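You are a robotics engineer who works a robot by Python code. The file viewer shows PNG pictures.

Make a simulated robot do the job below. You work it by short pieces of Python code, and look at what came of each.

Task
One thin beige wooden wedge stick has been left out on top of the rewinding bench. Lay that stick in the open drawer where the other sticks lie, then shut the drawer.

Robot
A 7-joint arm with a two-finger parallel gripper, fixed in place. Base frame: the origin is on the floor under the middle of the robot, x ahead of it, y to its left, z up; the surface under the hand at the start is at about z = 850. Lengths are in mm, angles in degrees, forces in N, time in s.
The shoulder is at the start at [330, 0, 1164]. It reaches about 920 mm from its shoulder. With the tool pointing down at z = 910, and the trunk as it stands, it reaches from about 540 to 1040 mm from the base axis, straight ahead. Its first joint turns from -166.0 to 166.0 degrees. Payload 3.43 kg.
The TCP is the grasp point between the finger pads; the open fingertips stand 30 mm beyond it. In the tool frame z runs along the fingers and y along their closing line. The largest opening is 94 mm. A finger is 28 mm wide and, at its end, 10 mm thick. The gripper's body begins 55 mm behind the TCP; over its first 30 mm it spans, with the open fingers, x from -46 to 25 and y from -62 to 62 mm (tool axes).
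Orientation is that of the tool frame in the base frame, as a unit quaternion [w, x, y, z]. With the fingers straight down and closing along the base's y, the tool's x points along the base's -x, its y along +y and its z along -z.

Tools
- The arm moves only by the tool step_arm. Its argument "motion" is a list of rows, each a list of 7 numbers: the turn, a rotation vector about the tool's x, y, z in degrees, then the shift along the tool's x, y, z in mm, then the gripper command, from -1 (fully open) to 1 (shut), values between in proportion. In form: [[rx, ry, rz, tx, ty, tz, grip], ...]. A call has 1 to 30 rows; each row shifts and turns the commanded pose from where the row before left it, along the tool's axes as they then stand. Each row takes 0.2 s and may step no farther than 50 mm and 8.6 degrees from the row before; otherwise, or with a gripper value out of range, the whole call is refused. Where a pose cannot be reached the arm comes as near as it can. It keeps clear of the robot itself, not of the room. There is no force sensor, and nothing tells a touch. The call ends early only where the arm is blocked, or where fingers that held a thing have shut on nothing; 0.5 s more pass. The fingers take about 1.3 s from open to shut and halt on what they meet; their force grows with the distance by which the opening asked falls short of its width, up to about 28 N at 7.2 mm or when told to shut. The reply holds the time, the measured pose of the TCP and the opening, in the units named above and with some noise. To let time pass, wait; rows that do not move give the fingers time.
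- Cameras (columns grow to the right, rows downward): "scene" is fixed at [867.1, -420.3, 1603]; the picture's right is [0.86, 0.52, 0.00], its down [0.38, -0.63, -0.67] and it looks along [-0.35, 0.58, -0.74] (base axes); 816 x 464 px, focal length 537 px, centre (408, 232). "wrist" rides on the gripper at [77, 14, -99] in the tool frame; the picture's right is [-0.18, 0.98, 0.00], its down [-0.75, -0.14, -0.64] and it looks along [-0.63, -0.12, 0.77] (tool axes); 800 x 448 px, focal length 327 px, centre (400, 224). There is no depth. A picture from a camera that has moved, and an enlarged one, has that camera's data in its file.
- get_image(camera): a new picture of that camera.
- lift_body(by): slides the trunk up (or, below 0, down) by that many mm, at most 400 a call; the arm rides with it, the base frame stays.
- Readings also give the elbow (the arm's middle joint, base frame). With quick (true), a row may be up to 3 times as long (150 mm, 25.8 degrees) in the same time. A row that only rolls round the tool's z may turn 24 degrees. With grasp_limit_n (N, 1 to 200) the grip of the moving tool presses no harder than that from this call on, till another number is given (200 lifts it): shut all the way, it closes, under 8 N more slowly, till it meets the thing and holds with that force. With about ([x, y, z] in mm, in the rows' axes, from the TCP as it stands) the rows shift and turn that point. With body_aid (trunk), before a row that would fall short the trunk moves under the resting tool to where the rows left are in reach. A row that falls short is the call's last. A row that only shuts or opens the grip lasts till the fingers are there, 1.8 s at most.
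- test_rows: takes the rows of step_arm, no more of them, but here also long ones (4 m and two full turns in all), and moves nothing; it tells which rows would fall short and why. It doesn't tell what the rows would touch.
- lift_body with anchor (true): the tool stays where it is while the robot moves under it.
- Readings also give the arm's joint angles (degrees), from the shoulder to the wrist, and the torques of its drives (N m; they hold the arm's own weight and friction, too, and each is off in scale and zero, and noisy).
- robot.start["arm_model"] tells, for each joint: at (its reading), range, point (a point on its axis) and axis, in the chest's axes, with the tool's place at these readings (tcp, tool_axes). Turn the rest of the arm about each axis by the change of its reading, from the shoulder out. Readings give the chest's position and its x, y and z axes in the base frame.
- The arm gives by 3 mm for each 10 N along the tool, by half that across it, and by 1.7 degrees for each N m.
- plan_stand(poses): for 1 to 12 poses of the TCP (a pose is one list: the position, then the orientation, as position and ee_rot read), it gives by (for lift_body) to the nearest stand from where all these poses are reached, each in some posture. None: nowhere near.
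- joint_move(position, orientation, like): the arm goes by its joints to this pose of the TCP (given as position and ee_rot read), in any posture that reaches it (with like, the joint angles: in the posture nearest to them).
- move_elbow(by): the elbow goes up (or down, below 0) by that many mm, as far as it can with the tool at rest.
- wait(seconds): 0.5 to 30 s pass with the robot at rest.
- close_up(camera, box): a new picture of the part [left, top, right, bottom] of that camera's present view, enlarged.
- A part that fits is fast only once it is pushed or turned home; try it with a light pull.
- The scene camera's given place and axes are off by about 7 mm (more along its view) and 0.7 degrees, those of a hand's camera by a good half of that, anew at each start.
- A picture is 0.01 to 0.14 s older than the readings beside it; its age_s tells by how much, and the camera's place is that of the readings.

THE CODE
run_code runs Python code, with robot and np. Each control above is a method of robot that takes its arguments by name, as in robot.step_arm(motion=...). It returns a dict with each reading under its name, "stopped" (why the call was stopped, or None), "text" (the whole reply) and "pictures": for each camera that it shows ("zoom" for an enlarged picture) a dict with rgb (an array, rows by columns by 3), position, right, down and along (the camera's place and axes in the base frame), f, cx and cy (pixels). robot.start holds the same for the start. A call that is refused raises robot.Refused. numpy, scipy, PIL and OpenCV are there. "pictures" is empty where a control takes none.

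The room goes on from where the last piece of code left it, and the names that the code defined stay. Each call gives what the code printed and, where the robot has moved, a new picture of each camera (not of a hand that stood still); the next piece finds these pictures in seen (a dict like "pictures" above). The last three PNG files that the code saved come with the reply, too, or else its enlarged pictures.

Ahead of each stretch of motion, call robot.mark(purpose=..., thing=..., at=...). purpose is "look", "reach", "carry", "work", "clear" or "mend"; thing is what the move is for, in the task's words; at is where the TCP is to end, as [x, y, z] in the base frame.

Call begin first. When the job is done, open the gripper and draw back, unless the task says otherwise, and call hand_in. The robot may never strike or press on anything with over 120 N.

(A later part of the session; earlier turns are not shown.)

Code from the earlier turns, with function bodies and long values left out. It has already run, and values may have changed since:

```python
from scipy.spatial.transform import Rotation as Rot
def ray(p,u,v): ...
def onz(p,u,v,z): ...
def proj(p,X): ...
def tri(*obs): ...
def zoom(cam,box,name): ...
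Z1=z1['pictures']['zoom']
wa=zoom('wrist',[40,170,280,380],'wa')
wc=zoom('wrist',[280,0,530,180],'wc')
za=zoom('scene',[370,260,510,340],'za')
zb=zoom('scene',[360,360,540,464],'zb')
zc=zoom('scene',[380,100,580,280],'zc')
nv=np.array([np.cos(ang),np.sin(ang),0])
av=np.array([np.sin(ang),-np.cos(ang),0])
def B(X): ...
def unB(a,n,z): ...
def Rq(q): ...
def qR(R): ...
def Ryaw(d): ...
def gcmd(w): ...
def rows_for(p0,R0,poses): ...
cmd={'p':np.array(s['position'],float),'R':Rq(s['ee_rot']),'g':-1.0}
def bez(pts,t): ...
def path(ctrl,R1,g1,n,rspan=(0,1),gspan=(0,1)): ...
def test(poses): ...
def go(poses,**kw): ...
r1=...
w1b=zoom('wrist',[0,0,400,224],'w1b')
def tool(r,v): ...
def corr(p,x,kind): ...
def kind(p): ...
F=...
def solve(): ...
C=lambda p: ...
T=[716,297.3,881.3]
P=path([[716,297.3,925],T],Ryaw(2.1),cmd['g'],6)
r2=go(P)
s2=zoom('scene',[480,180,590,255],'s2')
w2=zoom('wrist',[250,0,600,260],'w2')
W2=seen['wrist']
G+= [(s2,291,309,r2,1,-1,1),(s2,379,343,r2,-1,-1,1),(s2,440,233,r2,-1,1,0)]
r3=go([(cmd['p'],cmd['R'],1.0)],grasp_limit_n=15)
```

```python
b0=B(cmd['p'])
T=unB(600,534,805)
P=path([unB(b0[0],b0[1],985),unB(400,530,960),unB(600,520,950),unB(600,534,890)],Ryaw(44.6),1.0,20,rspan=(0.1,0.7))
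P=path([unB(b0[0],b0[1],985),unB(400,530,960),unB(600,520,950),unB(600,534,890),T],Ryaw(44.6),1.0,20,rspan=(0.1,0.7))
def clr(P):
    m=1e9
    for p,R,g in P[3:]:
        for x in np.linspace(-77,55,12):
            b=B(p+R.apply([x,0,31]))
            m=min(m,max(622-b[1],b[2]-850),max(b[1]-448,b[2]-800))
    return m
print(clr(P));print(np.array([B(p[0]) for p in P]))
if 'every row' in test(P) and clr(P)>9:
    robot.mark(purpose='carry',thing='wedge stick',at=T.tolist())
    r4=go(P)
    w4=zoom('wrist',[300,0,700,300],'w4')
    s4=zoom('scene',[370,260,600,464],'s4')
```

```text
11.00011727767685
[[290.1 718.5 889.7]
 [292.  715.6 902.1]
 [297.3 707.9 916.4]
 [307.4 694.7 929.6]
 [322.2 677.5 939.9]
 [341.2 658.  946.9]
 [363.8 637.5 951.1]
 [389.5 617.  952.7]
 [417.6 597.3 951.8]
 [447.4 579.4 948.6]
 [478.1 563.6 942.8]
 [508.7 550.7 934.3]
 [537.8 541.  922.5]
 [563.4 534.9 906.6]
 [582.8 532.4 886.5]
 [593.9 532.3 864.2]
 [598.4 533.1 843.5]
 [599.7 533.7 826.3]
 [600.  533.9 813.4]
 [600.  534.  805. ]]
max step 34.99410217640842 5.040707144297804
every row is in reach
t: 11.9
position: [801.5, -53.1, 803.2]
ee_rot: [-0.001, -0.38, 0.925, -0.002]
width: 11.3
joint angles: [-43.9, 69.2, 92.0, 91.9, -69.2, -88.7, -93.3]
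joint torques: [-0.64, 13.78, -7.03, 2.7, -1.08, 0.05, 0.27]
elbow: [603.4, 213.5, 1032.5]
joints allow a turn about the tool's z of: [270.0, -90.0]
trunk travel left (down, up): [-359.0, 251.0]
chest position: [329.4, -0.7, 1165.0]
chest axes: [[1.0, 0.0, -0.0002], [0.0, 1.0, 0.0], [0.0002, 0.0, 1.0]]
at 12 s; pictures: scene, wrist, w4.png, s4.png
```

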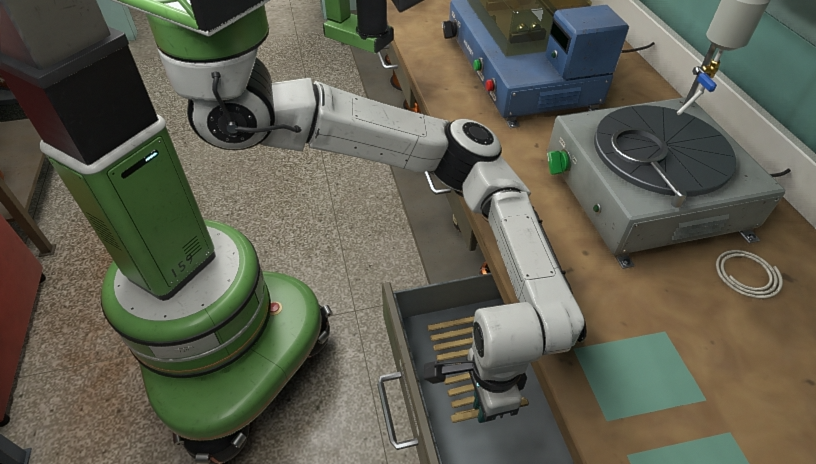

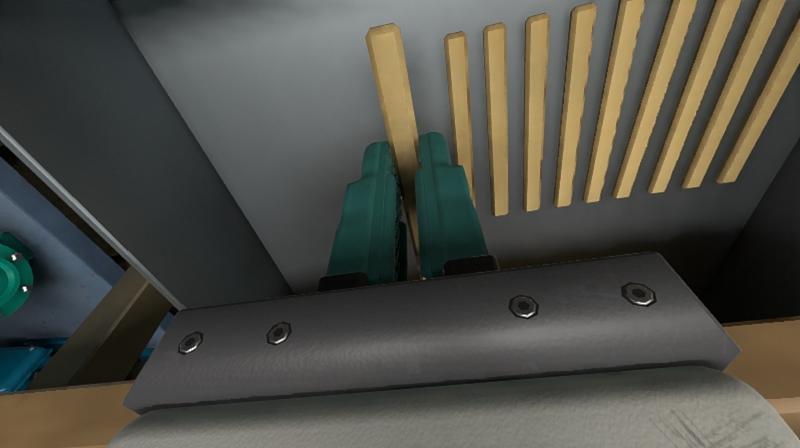

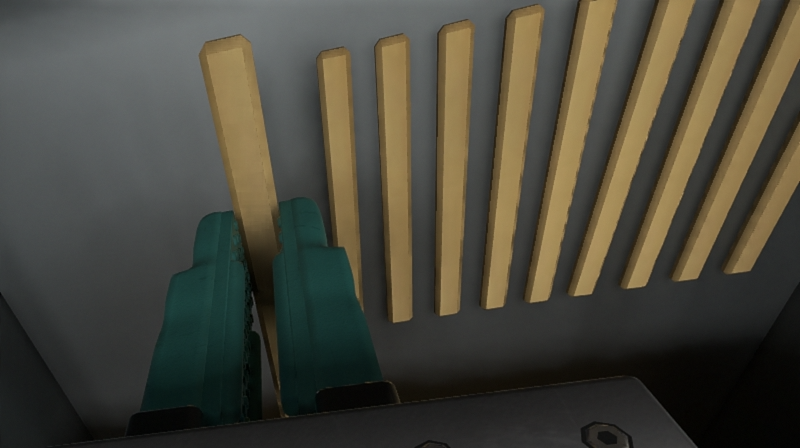

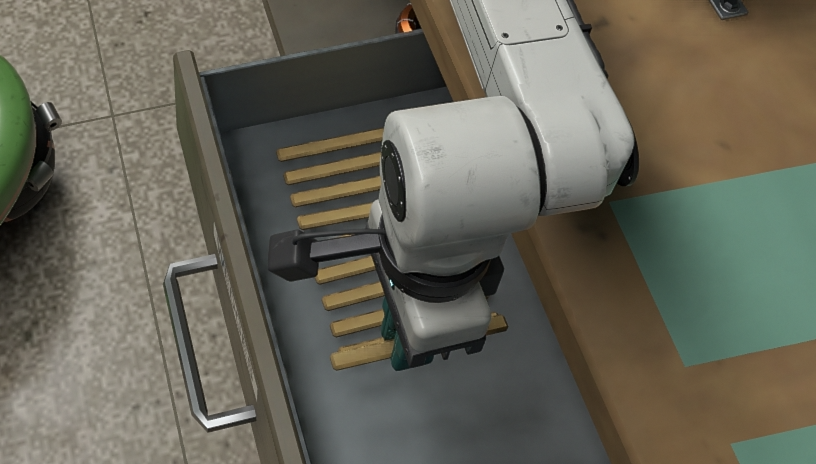

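```python
W4=seen['wrist']
F['d9']=[(zb,436,243,.6),(w1b,222,320,1),(wa,346,240,1),(W2,54,173,1),(w4,334,56,.7)]
F['d8']=[(zb,421,193,.6),(w1b,226,294,1),(wa,349,228,1),(w4,392,42,.7)]
F['d7']=[(zb,405,142,.6),(w1b,231,264,1),(w4,456,28,.7)]
F['f8']=[(zb,717,119,.6),(w4,402,322,.7)]
F['f7']=[(zb,697,67,.6),(w4,449,315,.7)]
F['f1']=[(za,699,318,.6),(w4,742,272,.7)]
xc,pts=solve()
print(B(np.array(r4['position'])),B(cmd['p']))
```

```text
cost 18.16059264546896 [5.0, 2.11, -15.35, -0.6, 0.23, -0.44, -3.03, 2.52, 5.7, 0.14, -0.25, -0.11, 13.66, 0.76, 849.92] sd z 1.1174392265439337
ring [635.4 360.9 863.5] [187.9 706.2 863.5] [1.1 1.1 1.2]
e1 [662.8 294.8 856.1] [254.3 679.4 856.1] [0.5 0.3 1. ]
e2 [788.5 299.7 855.9] [338.9 772.4 855.9] [0.8 0.5 1. ]
spA [638.2 526.4 849.9] [ 71.8 824.1 849.9] [1.5 1.2 1.1]
spB [476.8 468.9 849.9] [ -0.2 668.7 849.9] [1.1 1.1 1.1]
spC [470.6 429.9 849.9] [ 23.3 637.  849.9] [1.2 1.2 1.1]
spD [833.9 282.9 849.9] [382.7 793.1 849.9] [1.1 0.9 1.1]
foot [563.5 551.6 852.1] [  1.6 788.5 852.1] [1.7 1.2 2.2]
dcorner [557.9  59.4 789.9] [348.6 439.5 789.9] [1.4 1.7 2.1]
d9 [755.9 -52.3 704.3] [567.1 502.4 704.3] [0.6 0.8 2. ]
d8 [741.3 -38.  703.5] [546.7 502.1 703.5] [0.6 0.9 1.9]
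d5 [692.1  10.2 704. ] [477.8 500.7 704. ] [1.1 1.7 2.2]
d2 [643.4  59.2 704.6] [408.7 500.5 704.6] [1.  1.6 2.3]
d7 [725.7 -22.6 703.3] [524.8 501.8 703.3] [0.6 1.  1.7]
f8 [828.   53.3 706.8] [542.3 627.9 706.8] [1.1 1.9 2.8]
f7 [811.8  70.2 706. ] [518.9 628.2 706. ] [1.  2.2 3. ]
f1 [717.  162.7 706.9] [386.5 625.5 706.9] [0.8 3.7 3.5]
max res 2.0859312770598355 119
[599.7 534.5 803.2] [600. 534. 805.]
at 12 s; pictures: none, as the robot has not moved
```

```python
for z in(702,704,706): print(z,np.linalg.norm(onz(C(w4),392,42,z)-onz(C(w4),402,322,z)),np.linalg.norm(onz(C(w4),456,28,z)-onz(C(w4),449,315,z)))
T=unB(600,553,730.6)
P=path([unB(600,553,785),unB(600,553,760),T],Ryaw(44.6),1.0,8)
if 'every row' in test(P):
    robot.mark(purpose='carry',thing='wedge stick',at=T.tolist())
    r5=go(P)
    w5=zoom('wrist',[300,0,700,300],'w5')
    s5=zoom('scene',[370,330,600,464],'s5')
```

```text
702 129.97067961843945 129.93634180772378
704 128.67195802842394 128.63796333552733
706 127.3732364384085 127.33958486333094
max step 13.791960567943434 6.3611093629270335e-15
every row is in reach
t: 13.7
position: [813.9, -39.7, 731.5]
ee_rot: [-0.001, -0.38, 0.925, -0.002]
width: 11.3
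joint angles: [-43.6, 64.1, 95.7, 83.0, -64.9, -81.8, -87.3]
joint torques: [-0.71, 12.35, -5.46, 2.7, -1.09, 0.16, 0.39]
elbow: [596.8, 201.1, 998.8]
joints allow a turn about the tool's z of: [260.0, -120.0]
trunk travel left (down, up): [-359.0, 251.0]
chest position: [330.1, -0.3, 1164.2]
chest axes: [[1.0, 0.0, -0.0001], [0.0, 1.0, -0.0001], [0.0001, 0.0001, 1.0]]
at 14 s; pictures: scene, wrist, w5.png, s5.png
```

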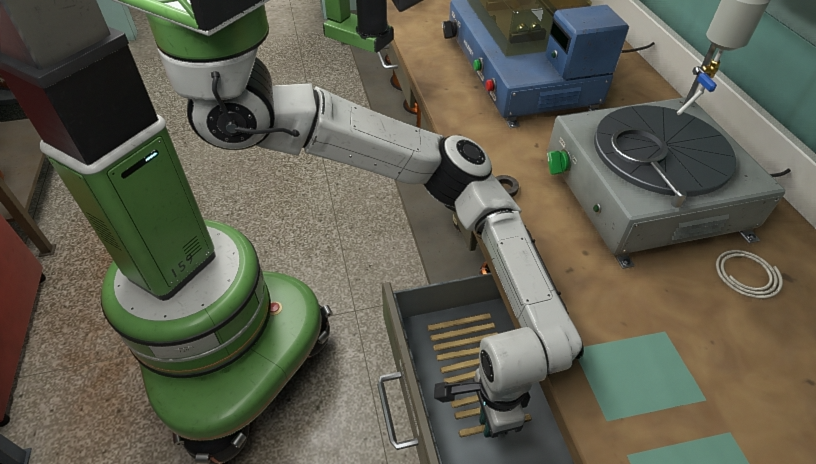

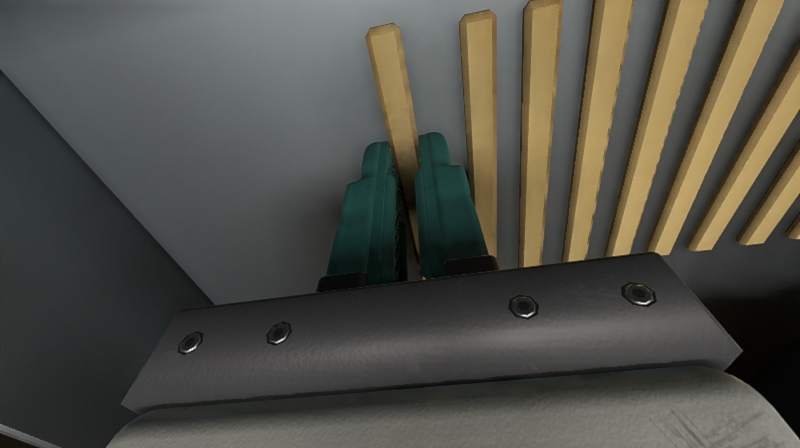

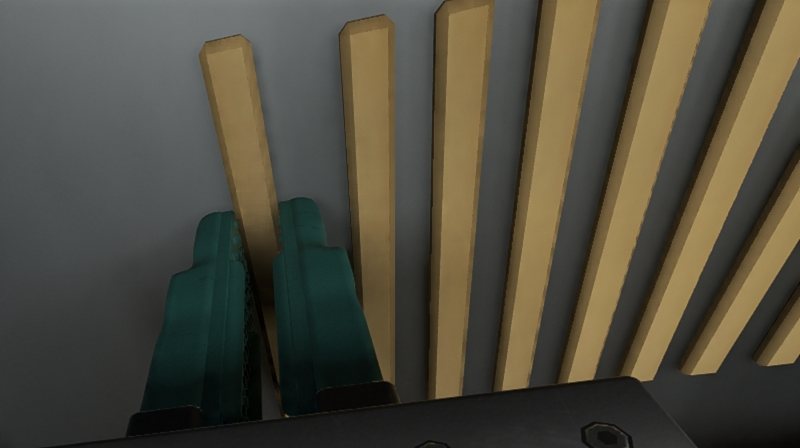

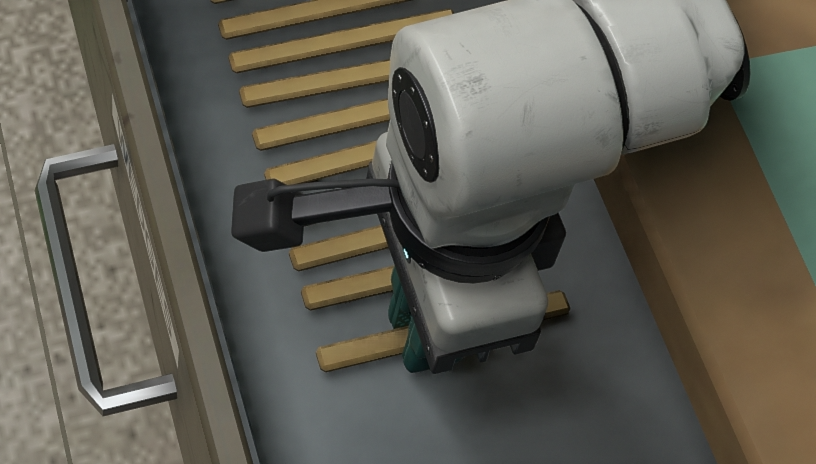

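```python
print(B(tri((C(w4),334,56),(C(w5),366,31))[0]),B(tri((C(w4),392,42),(C(w5),466,10))[0]))
print('held',B(tri((C(w5),225,52),(C(s5),325,353))[0]),'d9',B(tri((C(w5),366,31),(C(s5),310,292))[0]),'d8',B(tri((C(w5),466,10),(C(s5),297,254))[0]))
print(B(np.array(r5['position'])))
def onn(p,u,v,n):
    o,d=ray(p,u,v); return B(o+d*(n-o@nv)/(d@nv))
print('handle roots',onn(C(zb),189,66,424),onn(C(zb),264,363,424.5))
print('front bottom',onn(C(za),80,325,423.5),onn(C(wa),319,34,439))
for z in (735,745,755): print(z,[B(onz(C(zb),u,v,z)) for u,v in[(98,90),(155,372),(85,108),(140,362)]],[B(onz(C(wa),u,v,z)) for u,v in[(178,168),(173,245)]])
print('shut drawer handle',B(tri((C(zc),260,154),(C(wc),277,57))[0]),B(tri((C(zc),293,236),(C(wc),169,282))[0]))
print('shut drawer front corner',[B(onz(C(Z1),u,v,690)) for u,v in[(93,421),(120,418)]])
```

```text
[567.2 502.6 699.8] [547.  501.5 704. ]
held [599.5 499.7 709.1] d9 [570.  500.6 713.2] d8 [554.3 498.  724.8]
[598.8 552.7 731.5]
handle roots [476.9 424.  713.8] [601.8 424.5 718.4]
front bottom [312.4 423.5 659.1] [329.6 439.  698.1]
735 [array([489.4, 384.5, 735. ]), array([602. , 383.3, 735. ]), array([495.7, 378.1, 735. ]), array([597.2, 378.8, 735. ])] [array([497.5, 380.9, 735. ]), array([613., 383., 735.])]
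745 [array([494.3, 383.9, 745. ]), array([605.6, 382.7, 745. ]), array([500.5, 377.5, 745. ]), array([600.9, 378.2, 745. ])] [array([481.8, 386.5, 745. ]), array([594.4, 388.5, 745. ])]
755 [array([499.2, 383.2, 755. ]), array([609.2, 382. , 755. ]), array([505.3, 376.9, 755. ]), array([604.6, 377.6, 755. ])] [array([466., 392., 755.]), array([575.8, 394.1, 755. ])]
shut drawer handle [-62.2 599.2 738. ] [ 53.1 602.2 736.9]
shut drawer front corner [array([207. , 642.9, 690. ]), array([208.1, 656.2, 690. ])]
at 14 s; pictures: none, as the robot has not moved
```

```python
print(B(tri((C(w4),634,288),(C(w5),700,374))[0]),B(tri((C(w4),686,281),(C(w5),779,365))[0]))
print(B(tri((C(w4),646,286),(C(w5),717,373))[0]))
print('held w',B(onz(C(w5),199,57,704))-B(onz(C(w5),252,48,704)))
for z in(700,702,704,706): print(z,B(onz(C(w5),339,35,z))-B(onz(C(w5),396,25,z)), B(onz(C(w5),366,31,z+3)),B(onz(C(w4),334,56,z+3)),B(onz(C(W2),54,173,z+3)))
```

```text
[416.1 657.3 675.6] [384.5 659.9 672.9]
[410.9 656.1 677. ]
held w [12.2 -0.4  0. ]
700 [12.8 -0.3  0. ] [568.2 501.3 703. ] [567.2 502.8 703. ] [568.9 500.  703. ]
702 [12.6 -0.3  0. ] [568.6 500.9 705. ] [567.4 502.4 705. ] [566.5 501.3 705. ]
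704 [12.4 -0.3  0. ] [568.9 500.6 707. ] [567.6 502.  707. ] [564.  502.5 707. ]
706 [12.2 -0.3  0. ] [569.2 500.2 709. ] [567.8 501.6 709. ] [561.6 503.8 709. ]
at 14 s; pictures: none, as the robot has not moved
```

```python
print(B(tri((C(w4),581,295),(C(w5),700,374))[0]),B(tri((C(w4),634,288),(C(w5),779,365))[0]),B(tri((C(w4),592,294),(C(w5),717,373))[0]))
print('held top z',856.1-r3['position'][2]+r5['position'][2])
```

```text
[454.9 628.4 704. ] [431.8 626.8 705.6] [450.5 627.7 705.1]
held top z 707.2
at 14 s; pictures: none, as the robot has not moved
```

```python
T=cmd['p']+np.array([0,0,-2.3])+av*0.7
robot.mark(purpose='carry',thing='wedge stick',at=T.tolist())
r6=go([(T,cmd['R'],1.0)])
robot.mark(purpose='clear',thing='wedge stick',at=T.tolist())
r7=go([(T,cmd['R'],gcmd(22))])
s7=zoom('scene',[370,330,600,464],'s7')
```

```text
t: 14.0
position: [814.0, -39.7, 731.4]
ee_rot: [-0.001, -0.38, 0.925, -0.002]
width: 11.3
joint angles: [-43.6, 64.1, 95.6, 82.9, -64.8, -81.8, -87.2]
joint torques: [-0.55, 10.77, -4.22, 2.02, -0.34, 0.47, 0.35]
elbow: [596.8, 201.1, 998.8]
joints allow a turn about the tool's z of: [260.0, -120.0]
trunk travel left (down, up): [-359.0, 251.0]
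chest position: [329.9, -0.3, 1164.4]
chest axes: [[1.0, 0.0001, 0.0001], [-0.0001, 1.0, -0.0001], [-0.0001, 0.0001, 1.0]]
t: 15.0
position: [814.6, -40.1, 729.9]
ee_rot: [0.0, -0.38, 0.925, -0.002]
width: 21.9
joint angles: [-43.5, 64.0, 95.7, 82.7, -64.7, -81.7, -87.2]
joint torques: [-1.03, 11.46, -4.05, 2.26, -0.83, -0.22, 0.24]
elbow: [594.8, 201.1, 997.4]
joints allow a turn about the tool's z of: [260.0, -120.0]
trunk travel left (down, up): [-359.0, 251.0]
chest position: [330.2, -0.4, 1164.1]
chest axes: [[1.0, -0.0001, -0.0001], [0.0001, 1.0, -0.0001], [0.0001, 0.0001, 1.0]]
at 15 s; pictures: scene, wrist, s7.png
```

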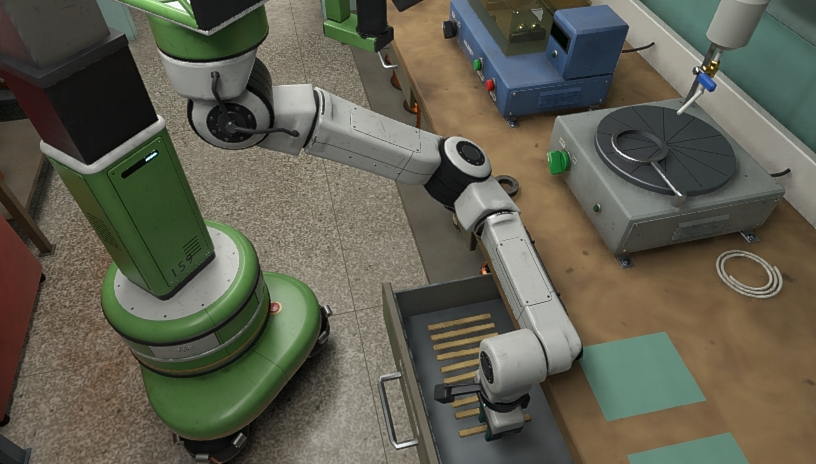

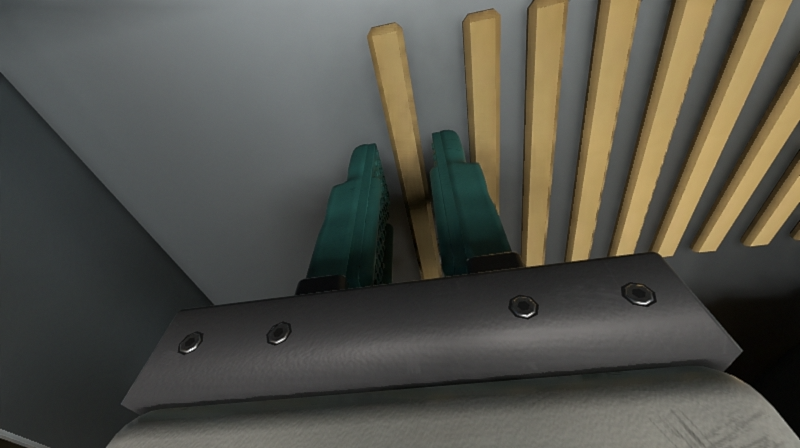

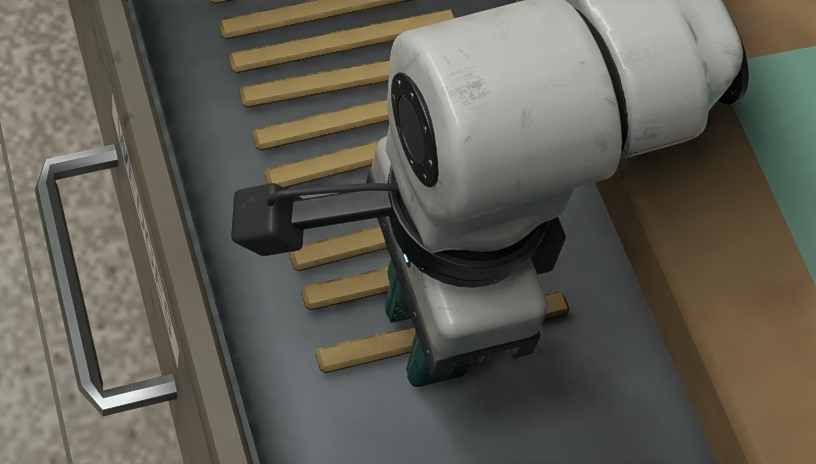

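```python
Rp=Rot.from_rotvec(av*np.radians(25))*Ryaw(44.3)
print('tool z',B(Rp.apply([0,0,100])))
hand=[[x,y,z] for x in(-14,14) for y in(-25,25) for z in(30,15,0,-25,-55)]+[[x,y,z] for x in(-46,25) for y in(-62,62) for z in(-55,-85,-110)]+[[x,14,z] for x in(60,77,102) for z in(-88,-100,-130)]+[[x,0,z] for x in(-46,46) for z in(-130,-170,-205)]
boxes={'bench':([-999,622,805],[999,1400,850]),'front':([330,423,688],[763,448,800]),'handle':([485,376,725],[612,424,745])}
def clear_hand(P,boxes=boxes):
    out={}
    for k,(lo,hi) in boxes.items():
        out[k]=round(min(np.linalg.norm(np.maximum(0,np.maximum(np.array(lo)-B(p+R.apply(h)),B(p+R.apply(h))-np.array(hi)))) for p,R,g in P for h in hand),1)
    return out
T=unB(548,335,738)
ctrl=[unB(600.7,553,840),unB(600,540,930),unB(548,320,930),unB(548,320,830),T]
print(clear_hand(path(ctrl,Rp,cmd['g'],80,rspan=(0.22,0.8))))
P=path(ctrl,Rp,cmd['g'],17,rspan=(0.22,0.8))
print(np.array([B(p[0]) for p in P]))
test(P+[(unB(548,n,738),Rp,cmd['g']) for n in(380,430,480,530,560,590)])
```

```text
tool z [ -0.   42.3 -90.6]
{'bench': np.float64(22.9), 'front': np.float64(18.1), 'handle': np.float64(16.7)}
[[600.7 553.  737.6]
 [600.6 552.6 752.5]
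 [600.4 551.2 772.6]
 [599.6 547.1 797.2]
 [597.7 537.7 824.7]
 [593.9 520.  851.6]
 [587.9 493.1 873.1]
 [580.3 459.7 885.5]
 [572.  423.7 887.5]
 [563.9 389.2 879. ]
 [556.9 360.5 860.3]
 [552.1 341.6 834.5]
 [549.5 332.8 806.9]
 [548.4 330.7 782.1]
 [548.1 331.8 762. ]
 [548.  333.6 747.2]
 [548.  335.  738. ]]
max step 50.00000000000001 3.616943831929444
every row is in reach
at 15 s; pictures: scene, wrist
```

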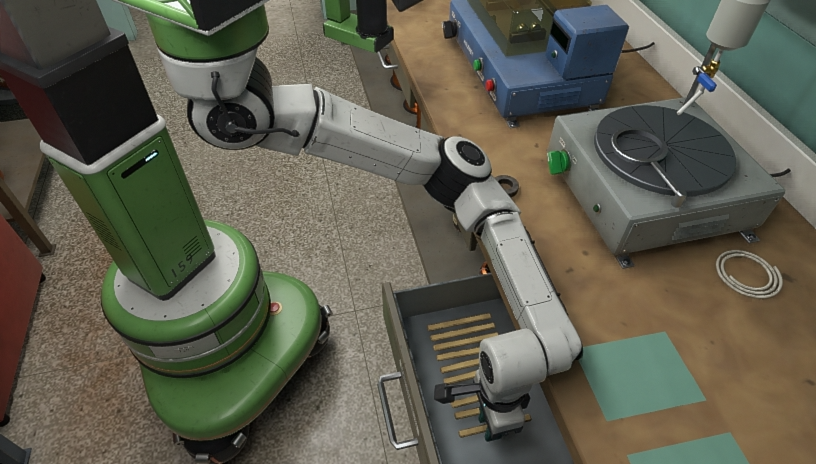

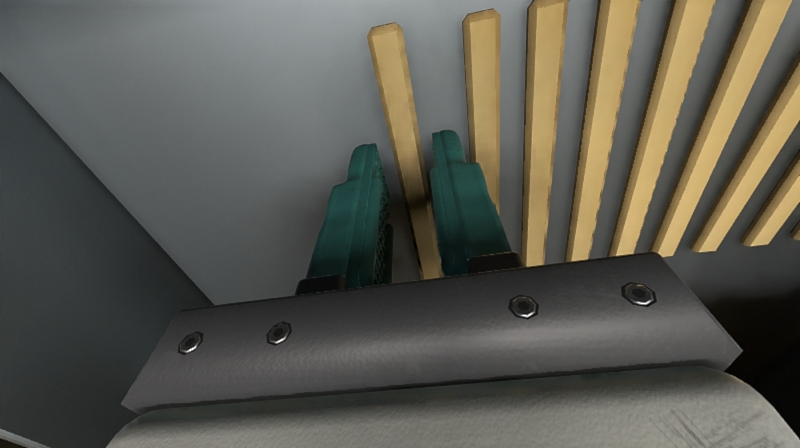

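```python
robot.mark(purpose='reach',thing='drawer',at=T.tolist())
r8=go(P)
print(B(np.array(r8['position'])))
s8=zoom('scene',[300,310,560,464],'s8')
```

```text
t: 18.8
position: [623.3, -156.5, 737.6]
ee_rot: [0.2, -0.369, 0.904, 0.082]
width: 22.5
joint angles: [-18.1, 72.4, 116.0, 115.6, -49.7, -97.5, -150.3]
joint torques: [-0.34, 10.28, -4.85, 2.85, -0.83, -0.29, 0.25]
elbow: [676.2, 74.6, 1034.8]
joints allow a turn about the tool's z of: [340.0, -40.0]
trunk travel left (down, up): [-359.0, 251.0]
chest position: [329.4, -0.2, 1163.1]
chest axes: [[1.0, -0.0001, -0.0002], [0.0001, 1.0, 0.0], [0.0002, 0.0, 1.0]]
[548.5 334.9 737.6]
at 19 s; pictures: scene, wrist, s8.png
```

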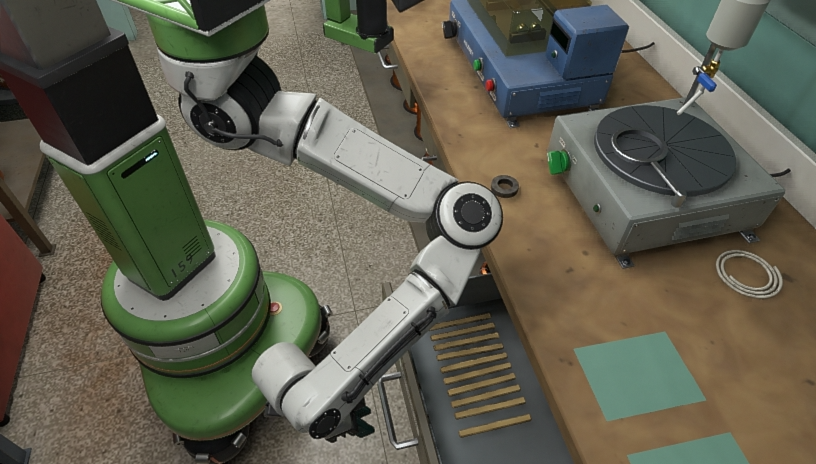

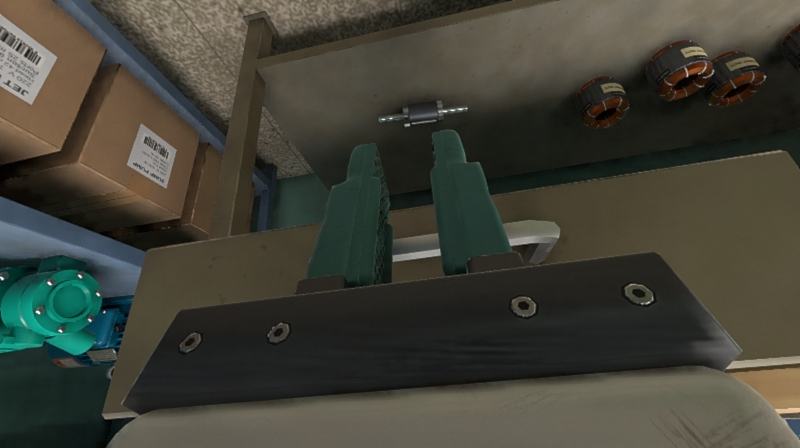

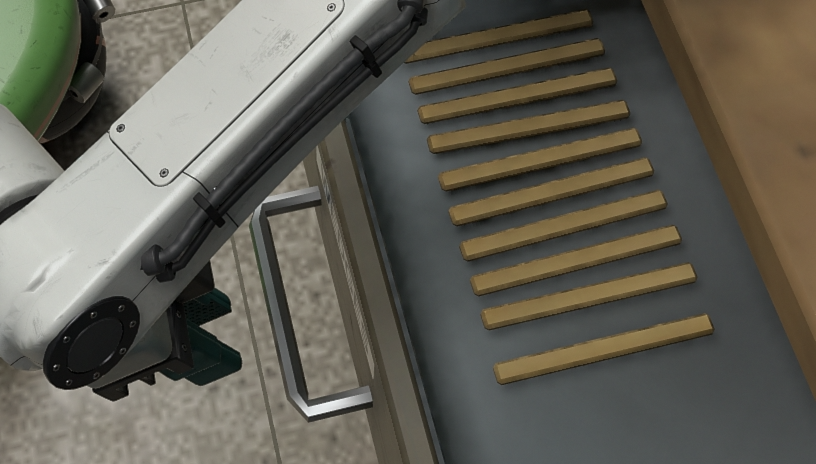

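```python
W8=seen['wrist']
w8=zoom('wrist',[380,180,600,303],'w8')
print('corner',B(tri((C(W8),555,228),(C(zb),98,74))[0]))
for n in (376,380,384): print(n,onn(C(W8),415,237,n),onn(C(W8),415,258,n+8),onn(C(W8),558,230,n))
print('front',onn(C(W8),146,251,426),onn(C(W8),786,151,424),onn(C(W8),103,416,426))
```

```text
corner [482.4 385.9 734.4]
376 [550.8 376.  733.4] [552.6 384.  741.3] [484.9 376.  739.5]
380 [551.1 380.  731.6] [553.  388.  739.9] [483.4 380.  738. ]
384 [551.5 384.  729.9] [553.3 392.  738.5] [482.  384.  736.4]
front [760.6 426.  693.5] [328.8 424.  689.9] [758.2 426.  802.5]
at 19 s; pictures: w8.png
```

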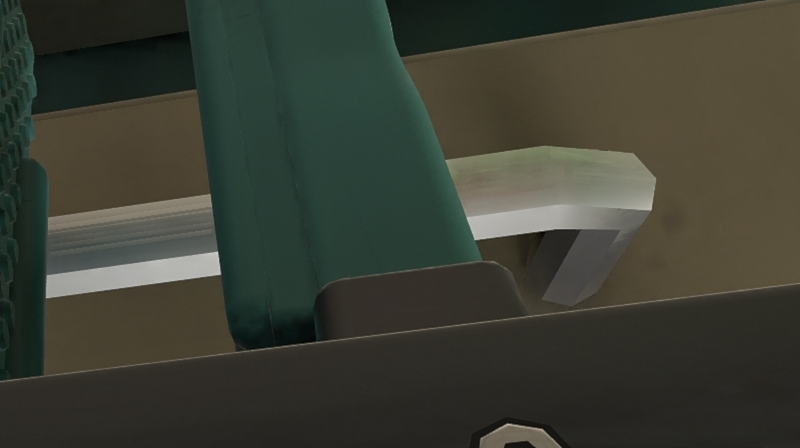

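```python
T=unB(547,569,738)
P=path([T],Rp,cmd['g'],20)
print(clear_hand(P,{'bench':boxes['bench']}))
if 'every row' in test(P):
    robot.mark(purpose='work',thing='drawer',at=T.tolist())
    r9=go(P)
    print(B(np.array(r9['position'])))
    s9=zoom('scene',[430,250,680,464],'s9')
```

```text
{'bench': np.float64(34.4)}
max step 16.652276364116737 3.555968236953806e-15
every row is in reach
t: 23.0
position: [788.3, 8.6, 738.3]
ee_rot: [0.199, -0.369, 0.904, 0.081]
width: 22.4
joint angles: [-39.6, 84.1, 119.5, 100.5, -53.2, -72.9, -119.4]
joint torques: [-1.32, 14.42, -5.34, 0.22, -0.01, -0.47, 0.33]
elbow: [633.5, 211.3, 1106.4]
joints allow a turn about the tool's z of: [310.0, -120.0]
trunk travel left (down, up): [-359.0, 251.0]
chest position: [329.4, -0.1, 1163.5]
chest axes: [[1.0, -0.0001, -0.0002], [0.0001, 1.0, 0.0], [0.0002, 0.0, 1.0]]
[546.4 568.3 738.3]
at 23 s; pictures: scene, wrist, s9.png
```

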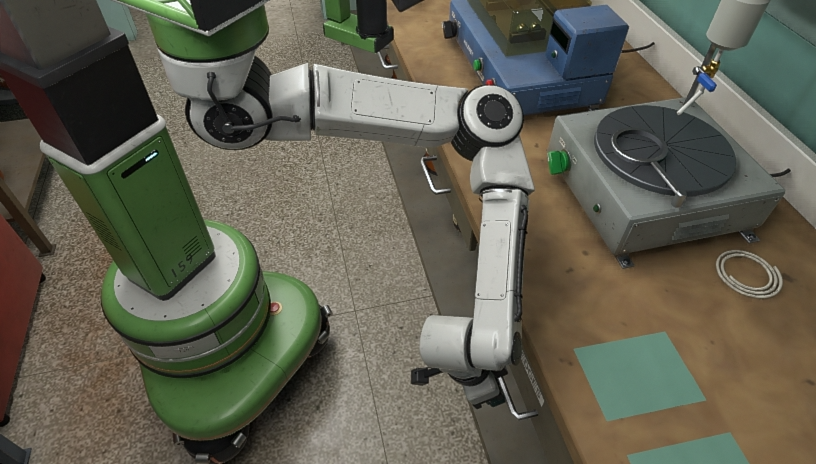

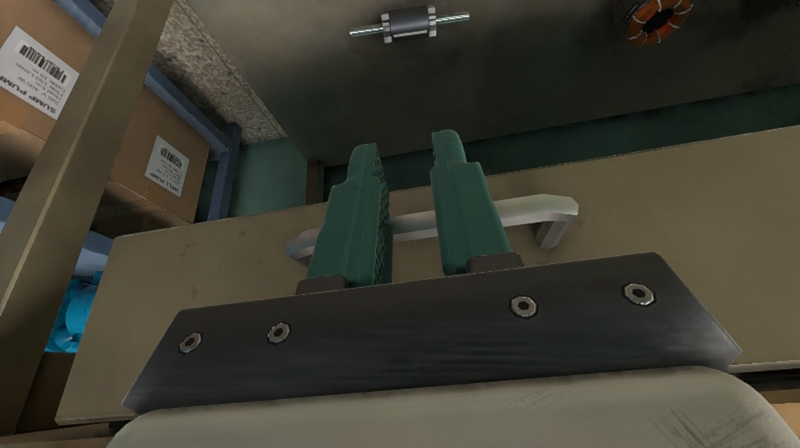

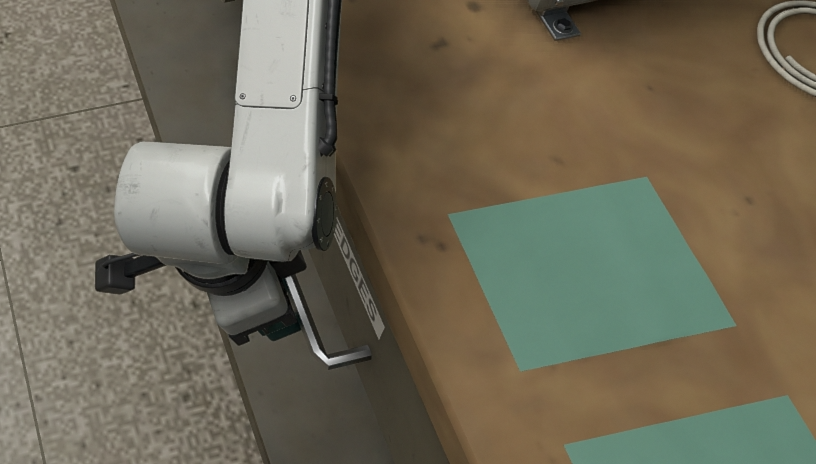

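```python
W9=seen['wrist']
h1=zoom('scene',[470,360,606,437],'h1')
h2=zoom('scene',[380,135,516,212],'h2')
h3=zoom('scene',[330,20,466,97],'h3')
```

```text
at 23 s; pictures: h1.png, h2.png, h3.png
```

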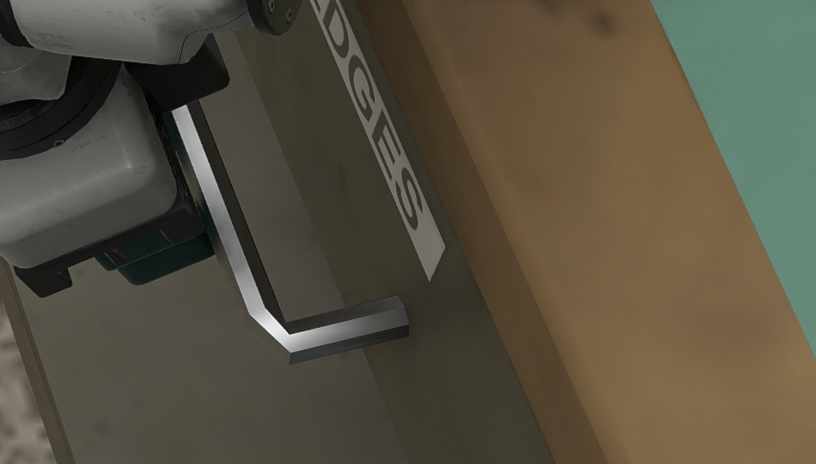

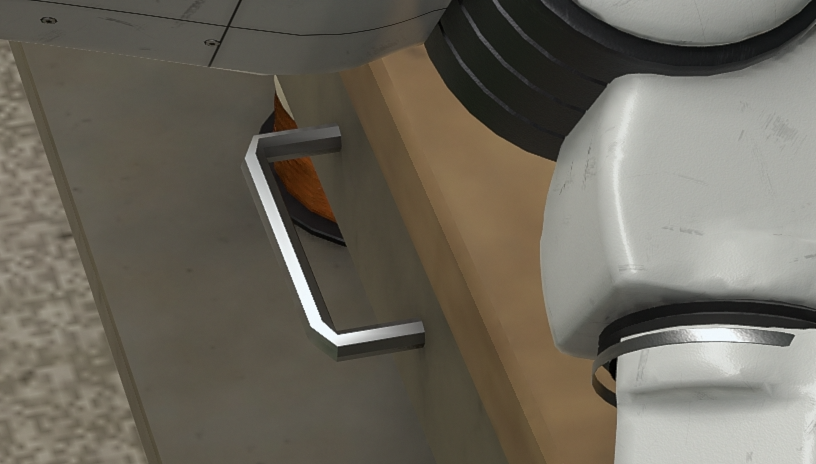

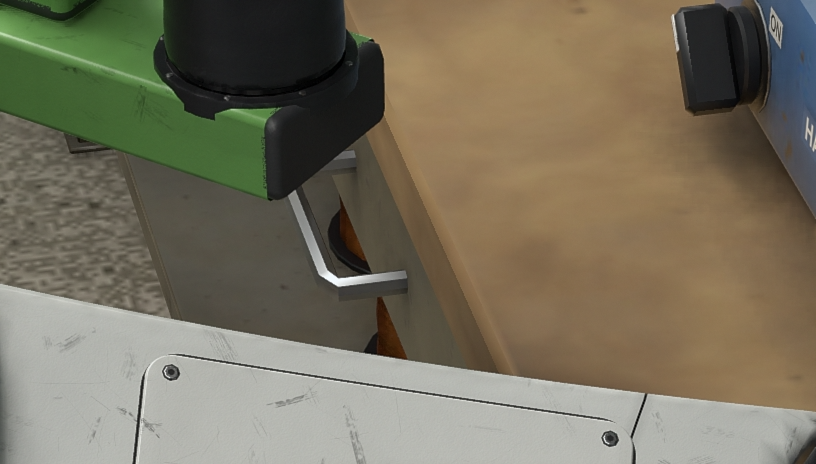

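```python
for z in(735,740):
    q=[B(onz(C(p),u,v,z)) for p,u,v in[(h1,409,324),(h2,425,335),(h2,341,138),(h3,407,278),(h3,356,158)]]
    q=np.array(q);f=np.polyfit(q[1:,0],q[1:,1],1);print(q,np.polyval(f,q[0,0])-q[0,1])
print([B(onz(C(p),u,v,850)) for p,u,v in[(h1,400,0),(h1,608,463),(h2,368,65),(h2,545,463),(h3,388,125),(h3,497,370)]])
print('front bottom',[B(onz(C(p),u,v,690)) for p,u,v in[(h1,237,35),(h1,343,300),(h2,275,78),(h2,346,245),(h3,377,297),(h3,406,360)]])
```

```text
[[ 608.5  631.5  735. ]
 [  56.3  638.7  735. ]
 [ -64.7  637.4  735. ]
 [-498.   633.3  735. ]
 [-617.7  632.1  735. ]] 12.514983574326607
[[ 610.3  629.7  740. ]
 [  61.2  636.9  740. ]
 [ -59.1  635.7  740. ]
 [-489.9  631.5  740. ]
 [-608.9  630.4  740. ]] 12.44370888817673
[array([566.9, 622.8, 850. ]), array([691.7, 624.5, 850. ]), array([ 26.7, 617.2, 850. ]), array([236.2, 619.3, 850. ]), array([-442. ,  612.6,  850. ]), array([-234.1,  614.7,  850. ])]
front bottom [array([492.8, 630.3, 690. ]), array([581.3, 630.8, 690. ]), array([-161. ,  635.4,  690. ]), array([-48. , 637.3, 690. ]), array([-556.1,  629.7,  690. ]), array([-495.1,  631.8,  690. ])]
at 23 s; pictures: none, as the robot has not moved
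```

```python
T=unB(546.9,583.7,738)
P=path([T],Rp,cmd['g'],5)
robot.mark(purpose='work',thing='drawer',at=T.tolist())
r10=go(P)
print(B(np.array(r10['position'])))
h4=zoom('scene',[470,360,606,437],'h4')
```

```text
t: 24.2
position: [798.7, 17.5, 737.0]
ee_rot: [0.198, -0.37, 0.904, 0.081]
width: 22.4
joint angles: [-40.3, 84.1, 119.3, 98.8, -53.7, -71.8, -117.2]
joint torques: [-1.22, 15.03, -6.65, -0.63, 0.74, -0.45, 0.37]
elbow: [628.6, 213.6, 1107.2]
joints allow a turn about the tool's z of: [300.0, -120.0]
trunk travel left (down, up): [-359.0, 251.0]
chest position: [329.3, -0.2, 1163.5]
chest axes: [[1.0, -0.0001, -0.0001], [0.0001, 1.0, 0.0], [0.0001, 0.0, 1.0]]
[547.3 581.9 737. ]
at 24 s; pictures: scene, wrist, h4.png
```

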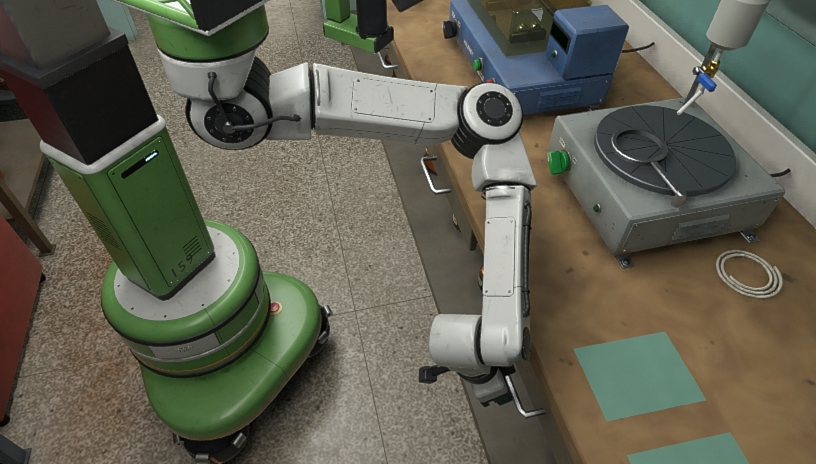

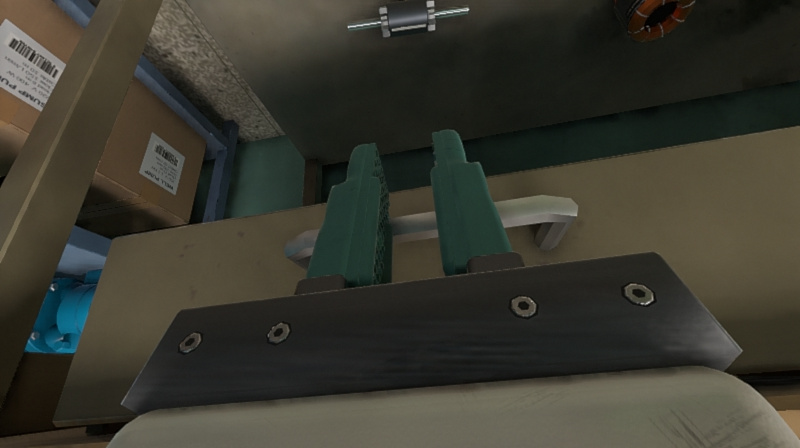

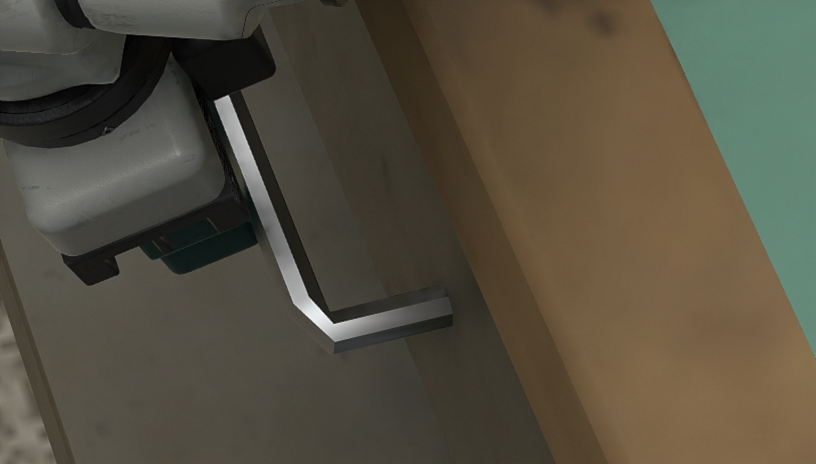

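```python
b=B(onz(C(h4),453,313,740));left=np.polyval(f,b[0])-b[1];print(b,'left',left)
if abs(left)<1.5:
    T=unB(547,450,830)
    P=path([unB(547,500,745),T],Rp,-1.0,8,gspan=(0.1,0.8))
    if 'every row' in test(P):
        robot.mark(purpose='clear',thing='drawer',at=T.tolist())
        r11=go(P)
        h5=zoom('scene',[470,360,606,437],'h5')
```

```text
[610.1 643.  740. ] left -0.8034455392141808
max step 29.533784109326053 0.0
every row is in reach
t: 26.2
position: [705.1, -73.6, 831.3]
ee_rot: [0.198, -0.369, 0.904, 0.084]
width: 94.0
joint angles: [-32.8, 88.8, 110.9, 119.3, -60.6, -90.3, -135.6]
joint torques: [-0.84, 11.97, -5.47, 1.27, -0.77, -0.36, 0.3]
elbow: [662.1, 170.9, 1141.3]
joints allow a turn about the tool's z of: [320.0, -60.0]
trunk travel left (down, up): [-359.0, 251.0]
chest position: [329.4, 0.0, 1163.2]
chest axes: [[1.0, 0.0, -0.0002], [0.0, 1.0, 0.0], [0.0002, 0.0, 1.0]]
at 26 s; pictures: scene, wrist, h5.png
```

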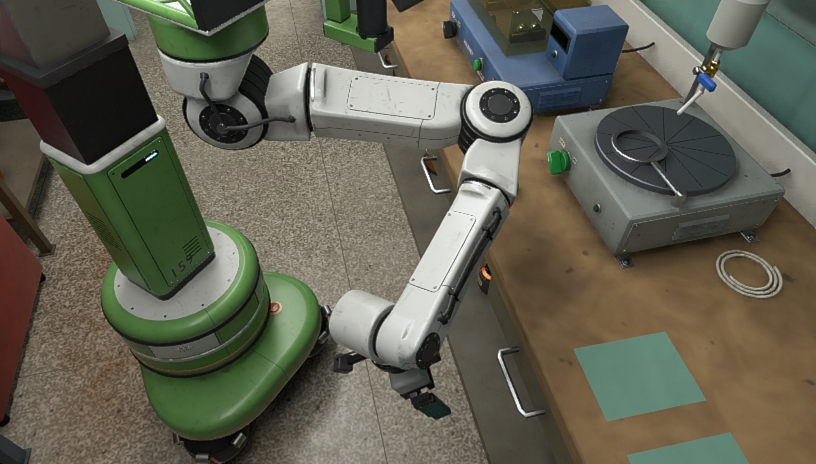

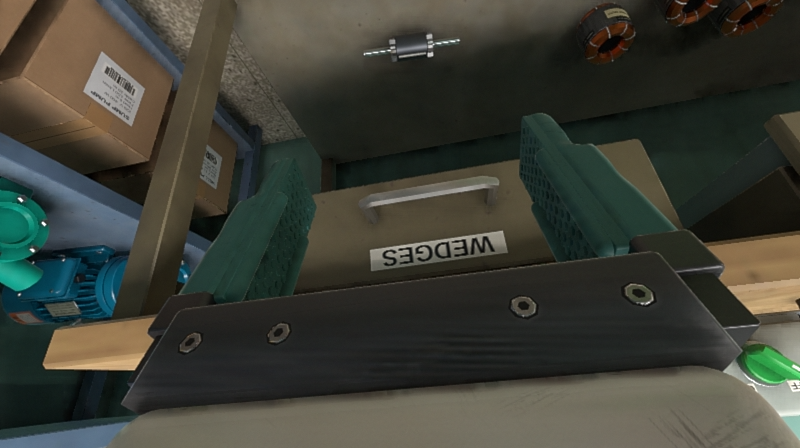

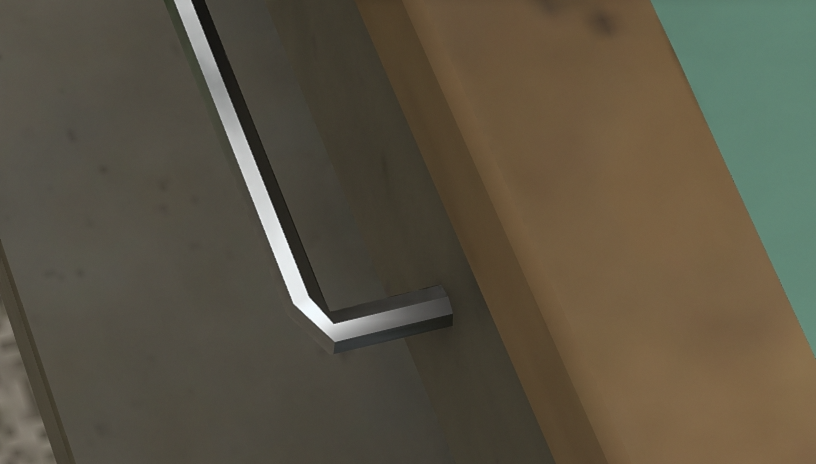

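Request:
hand_in()

```text
Handed in.
```

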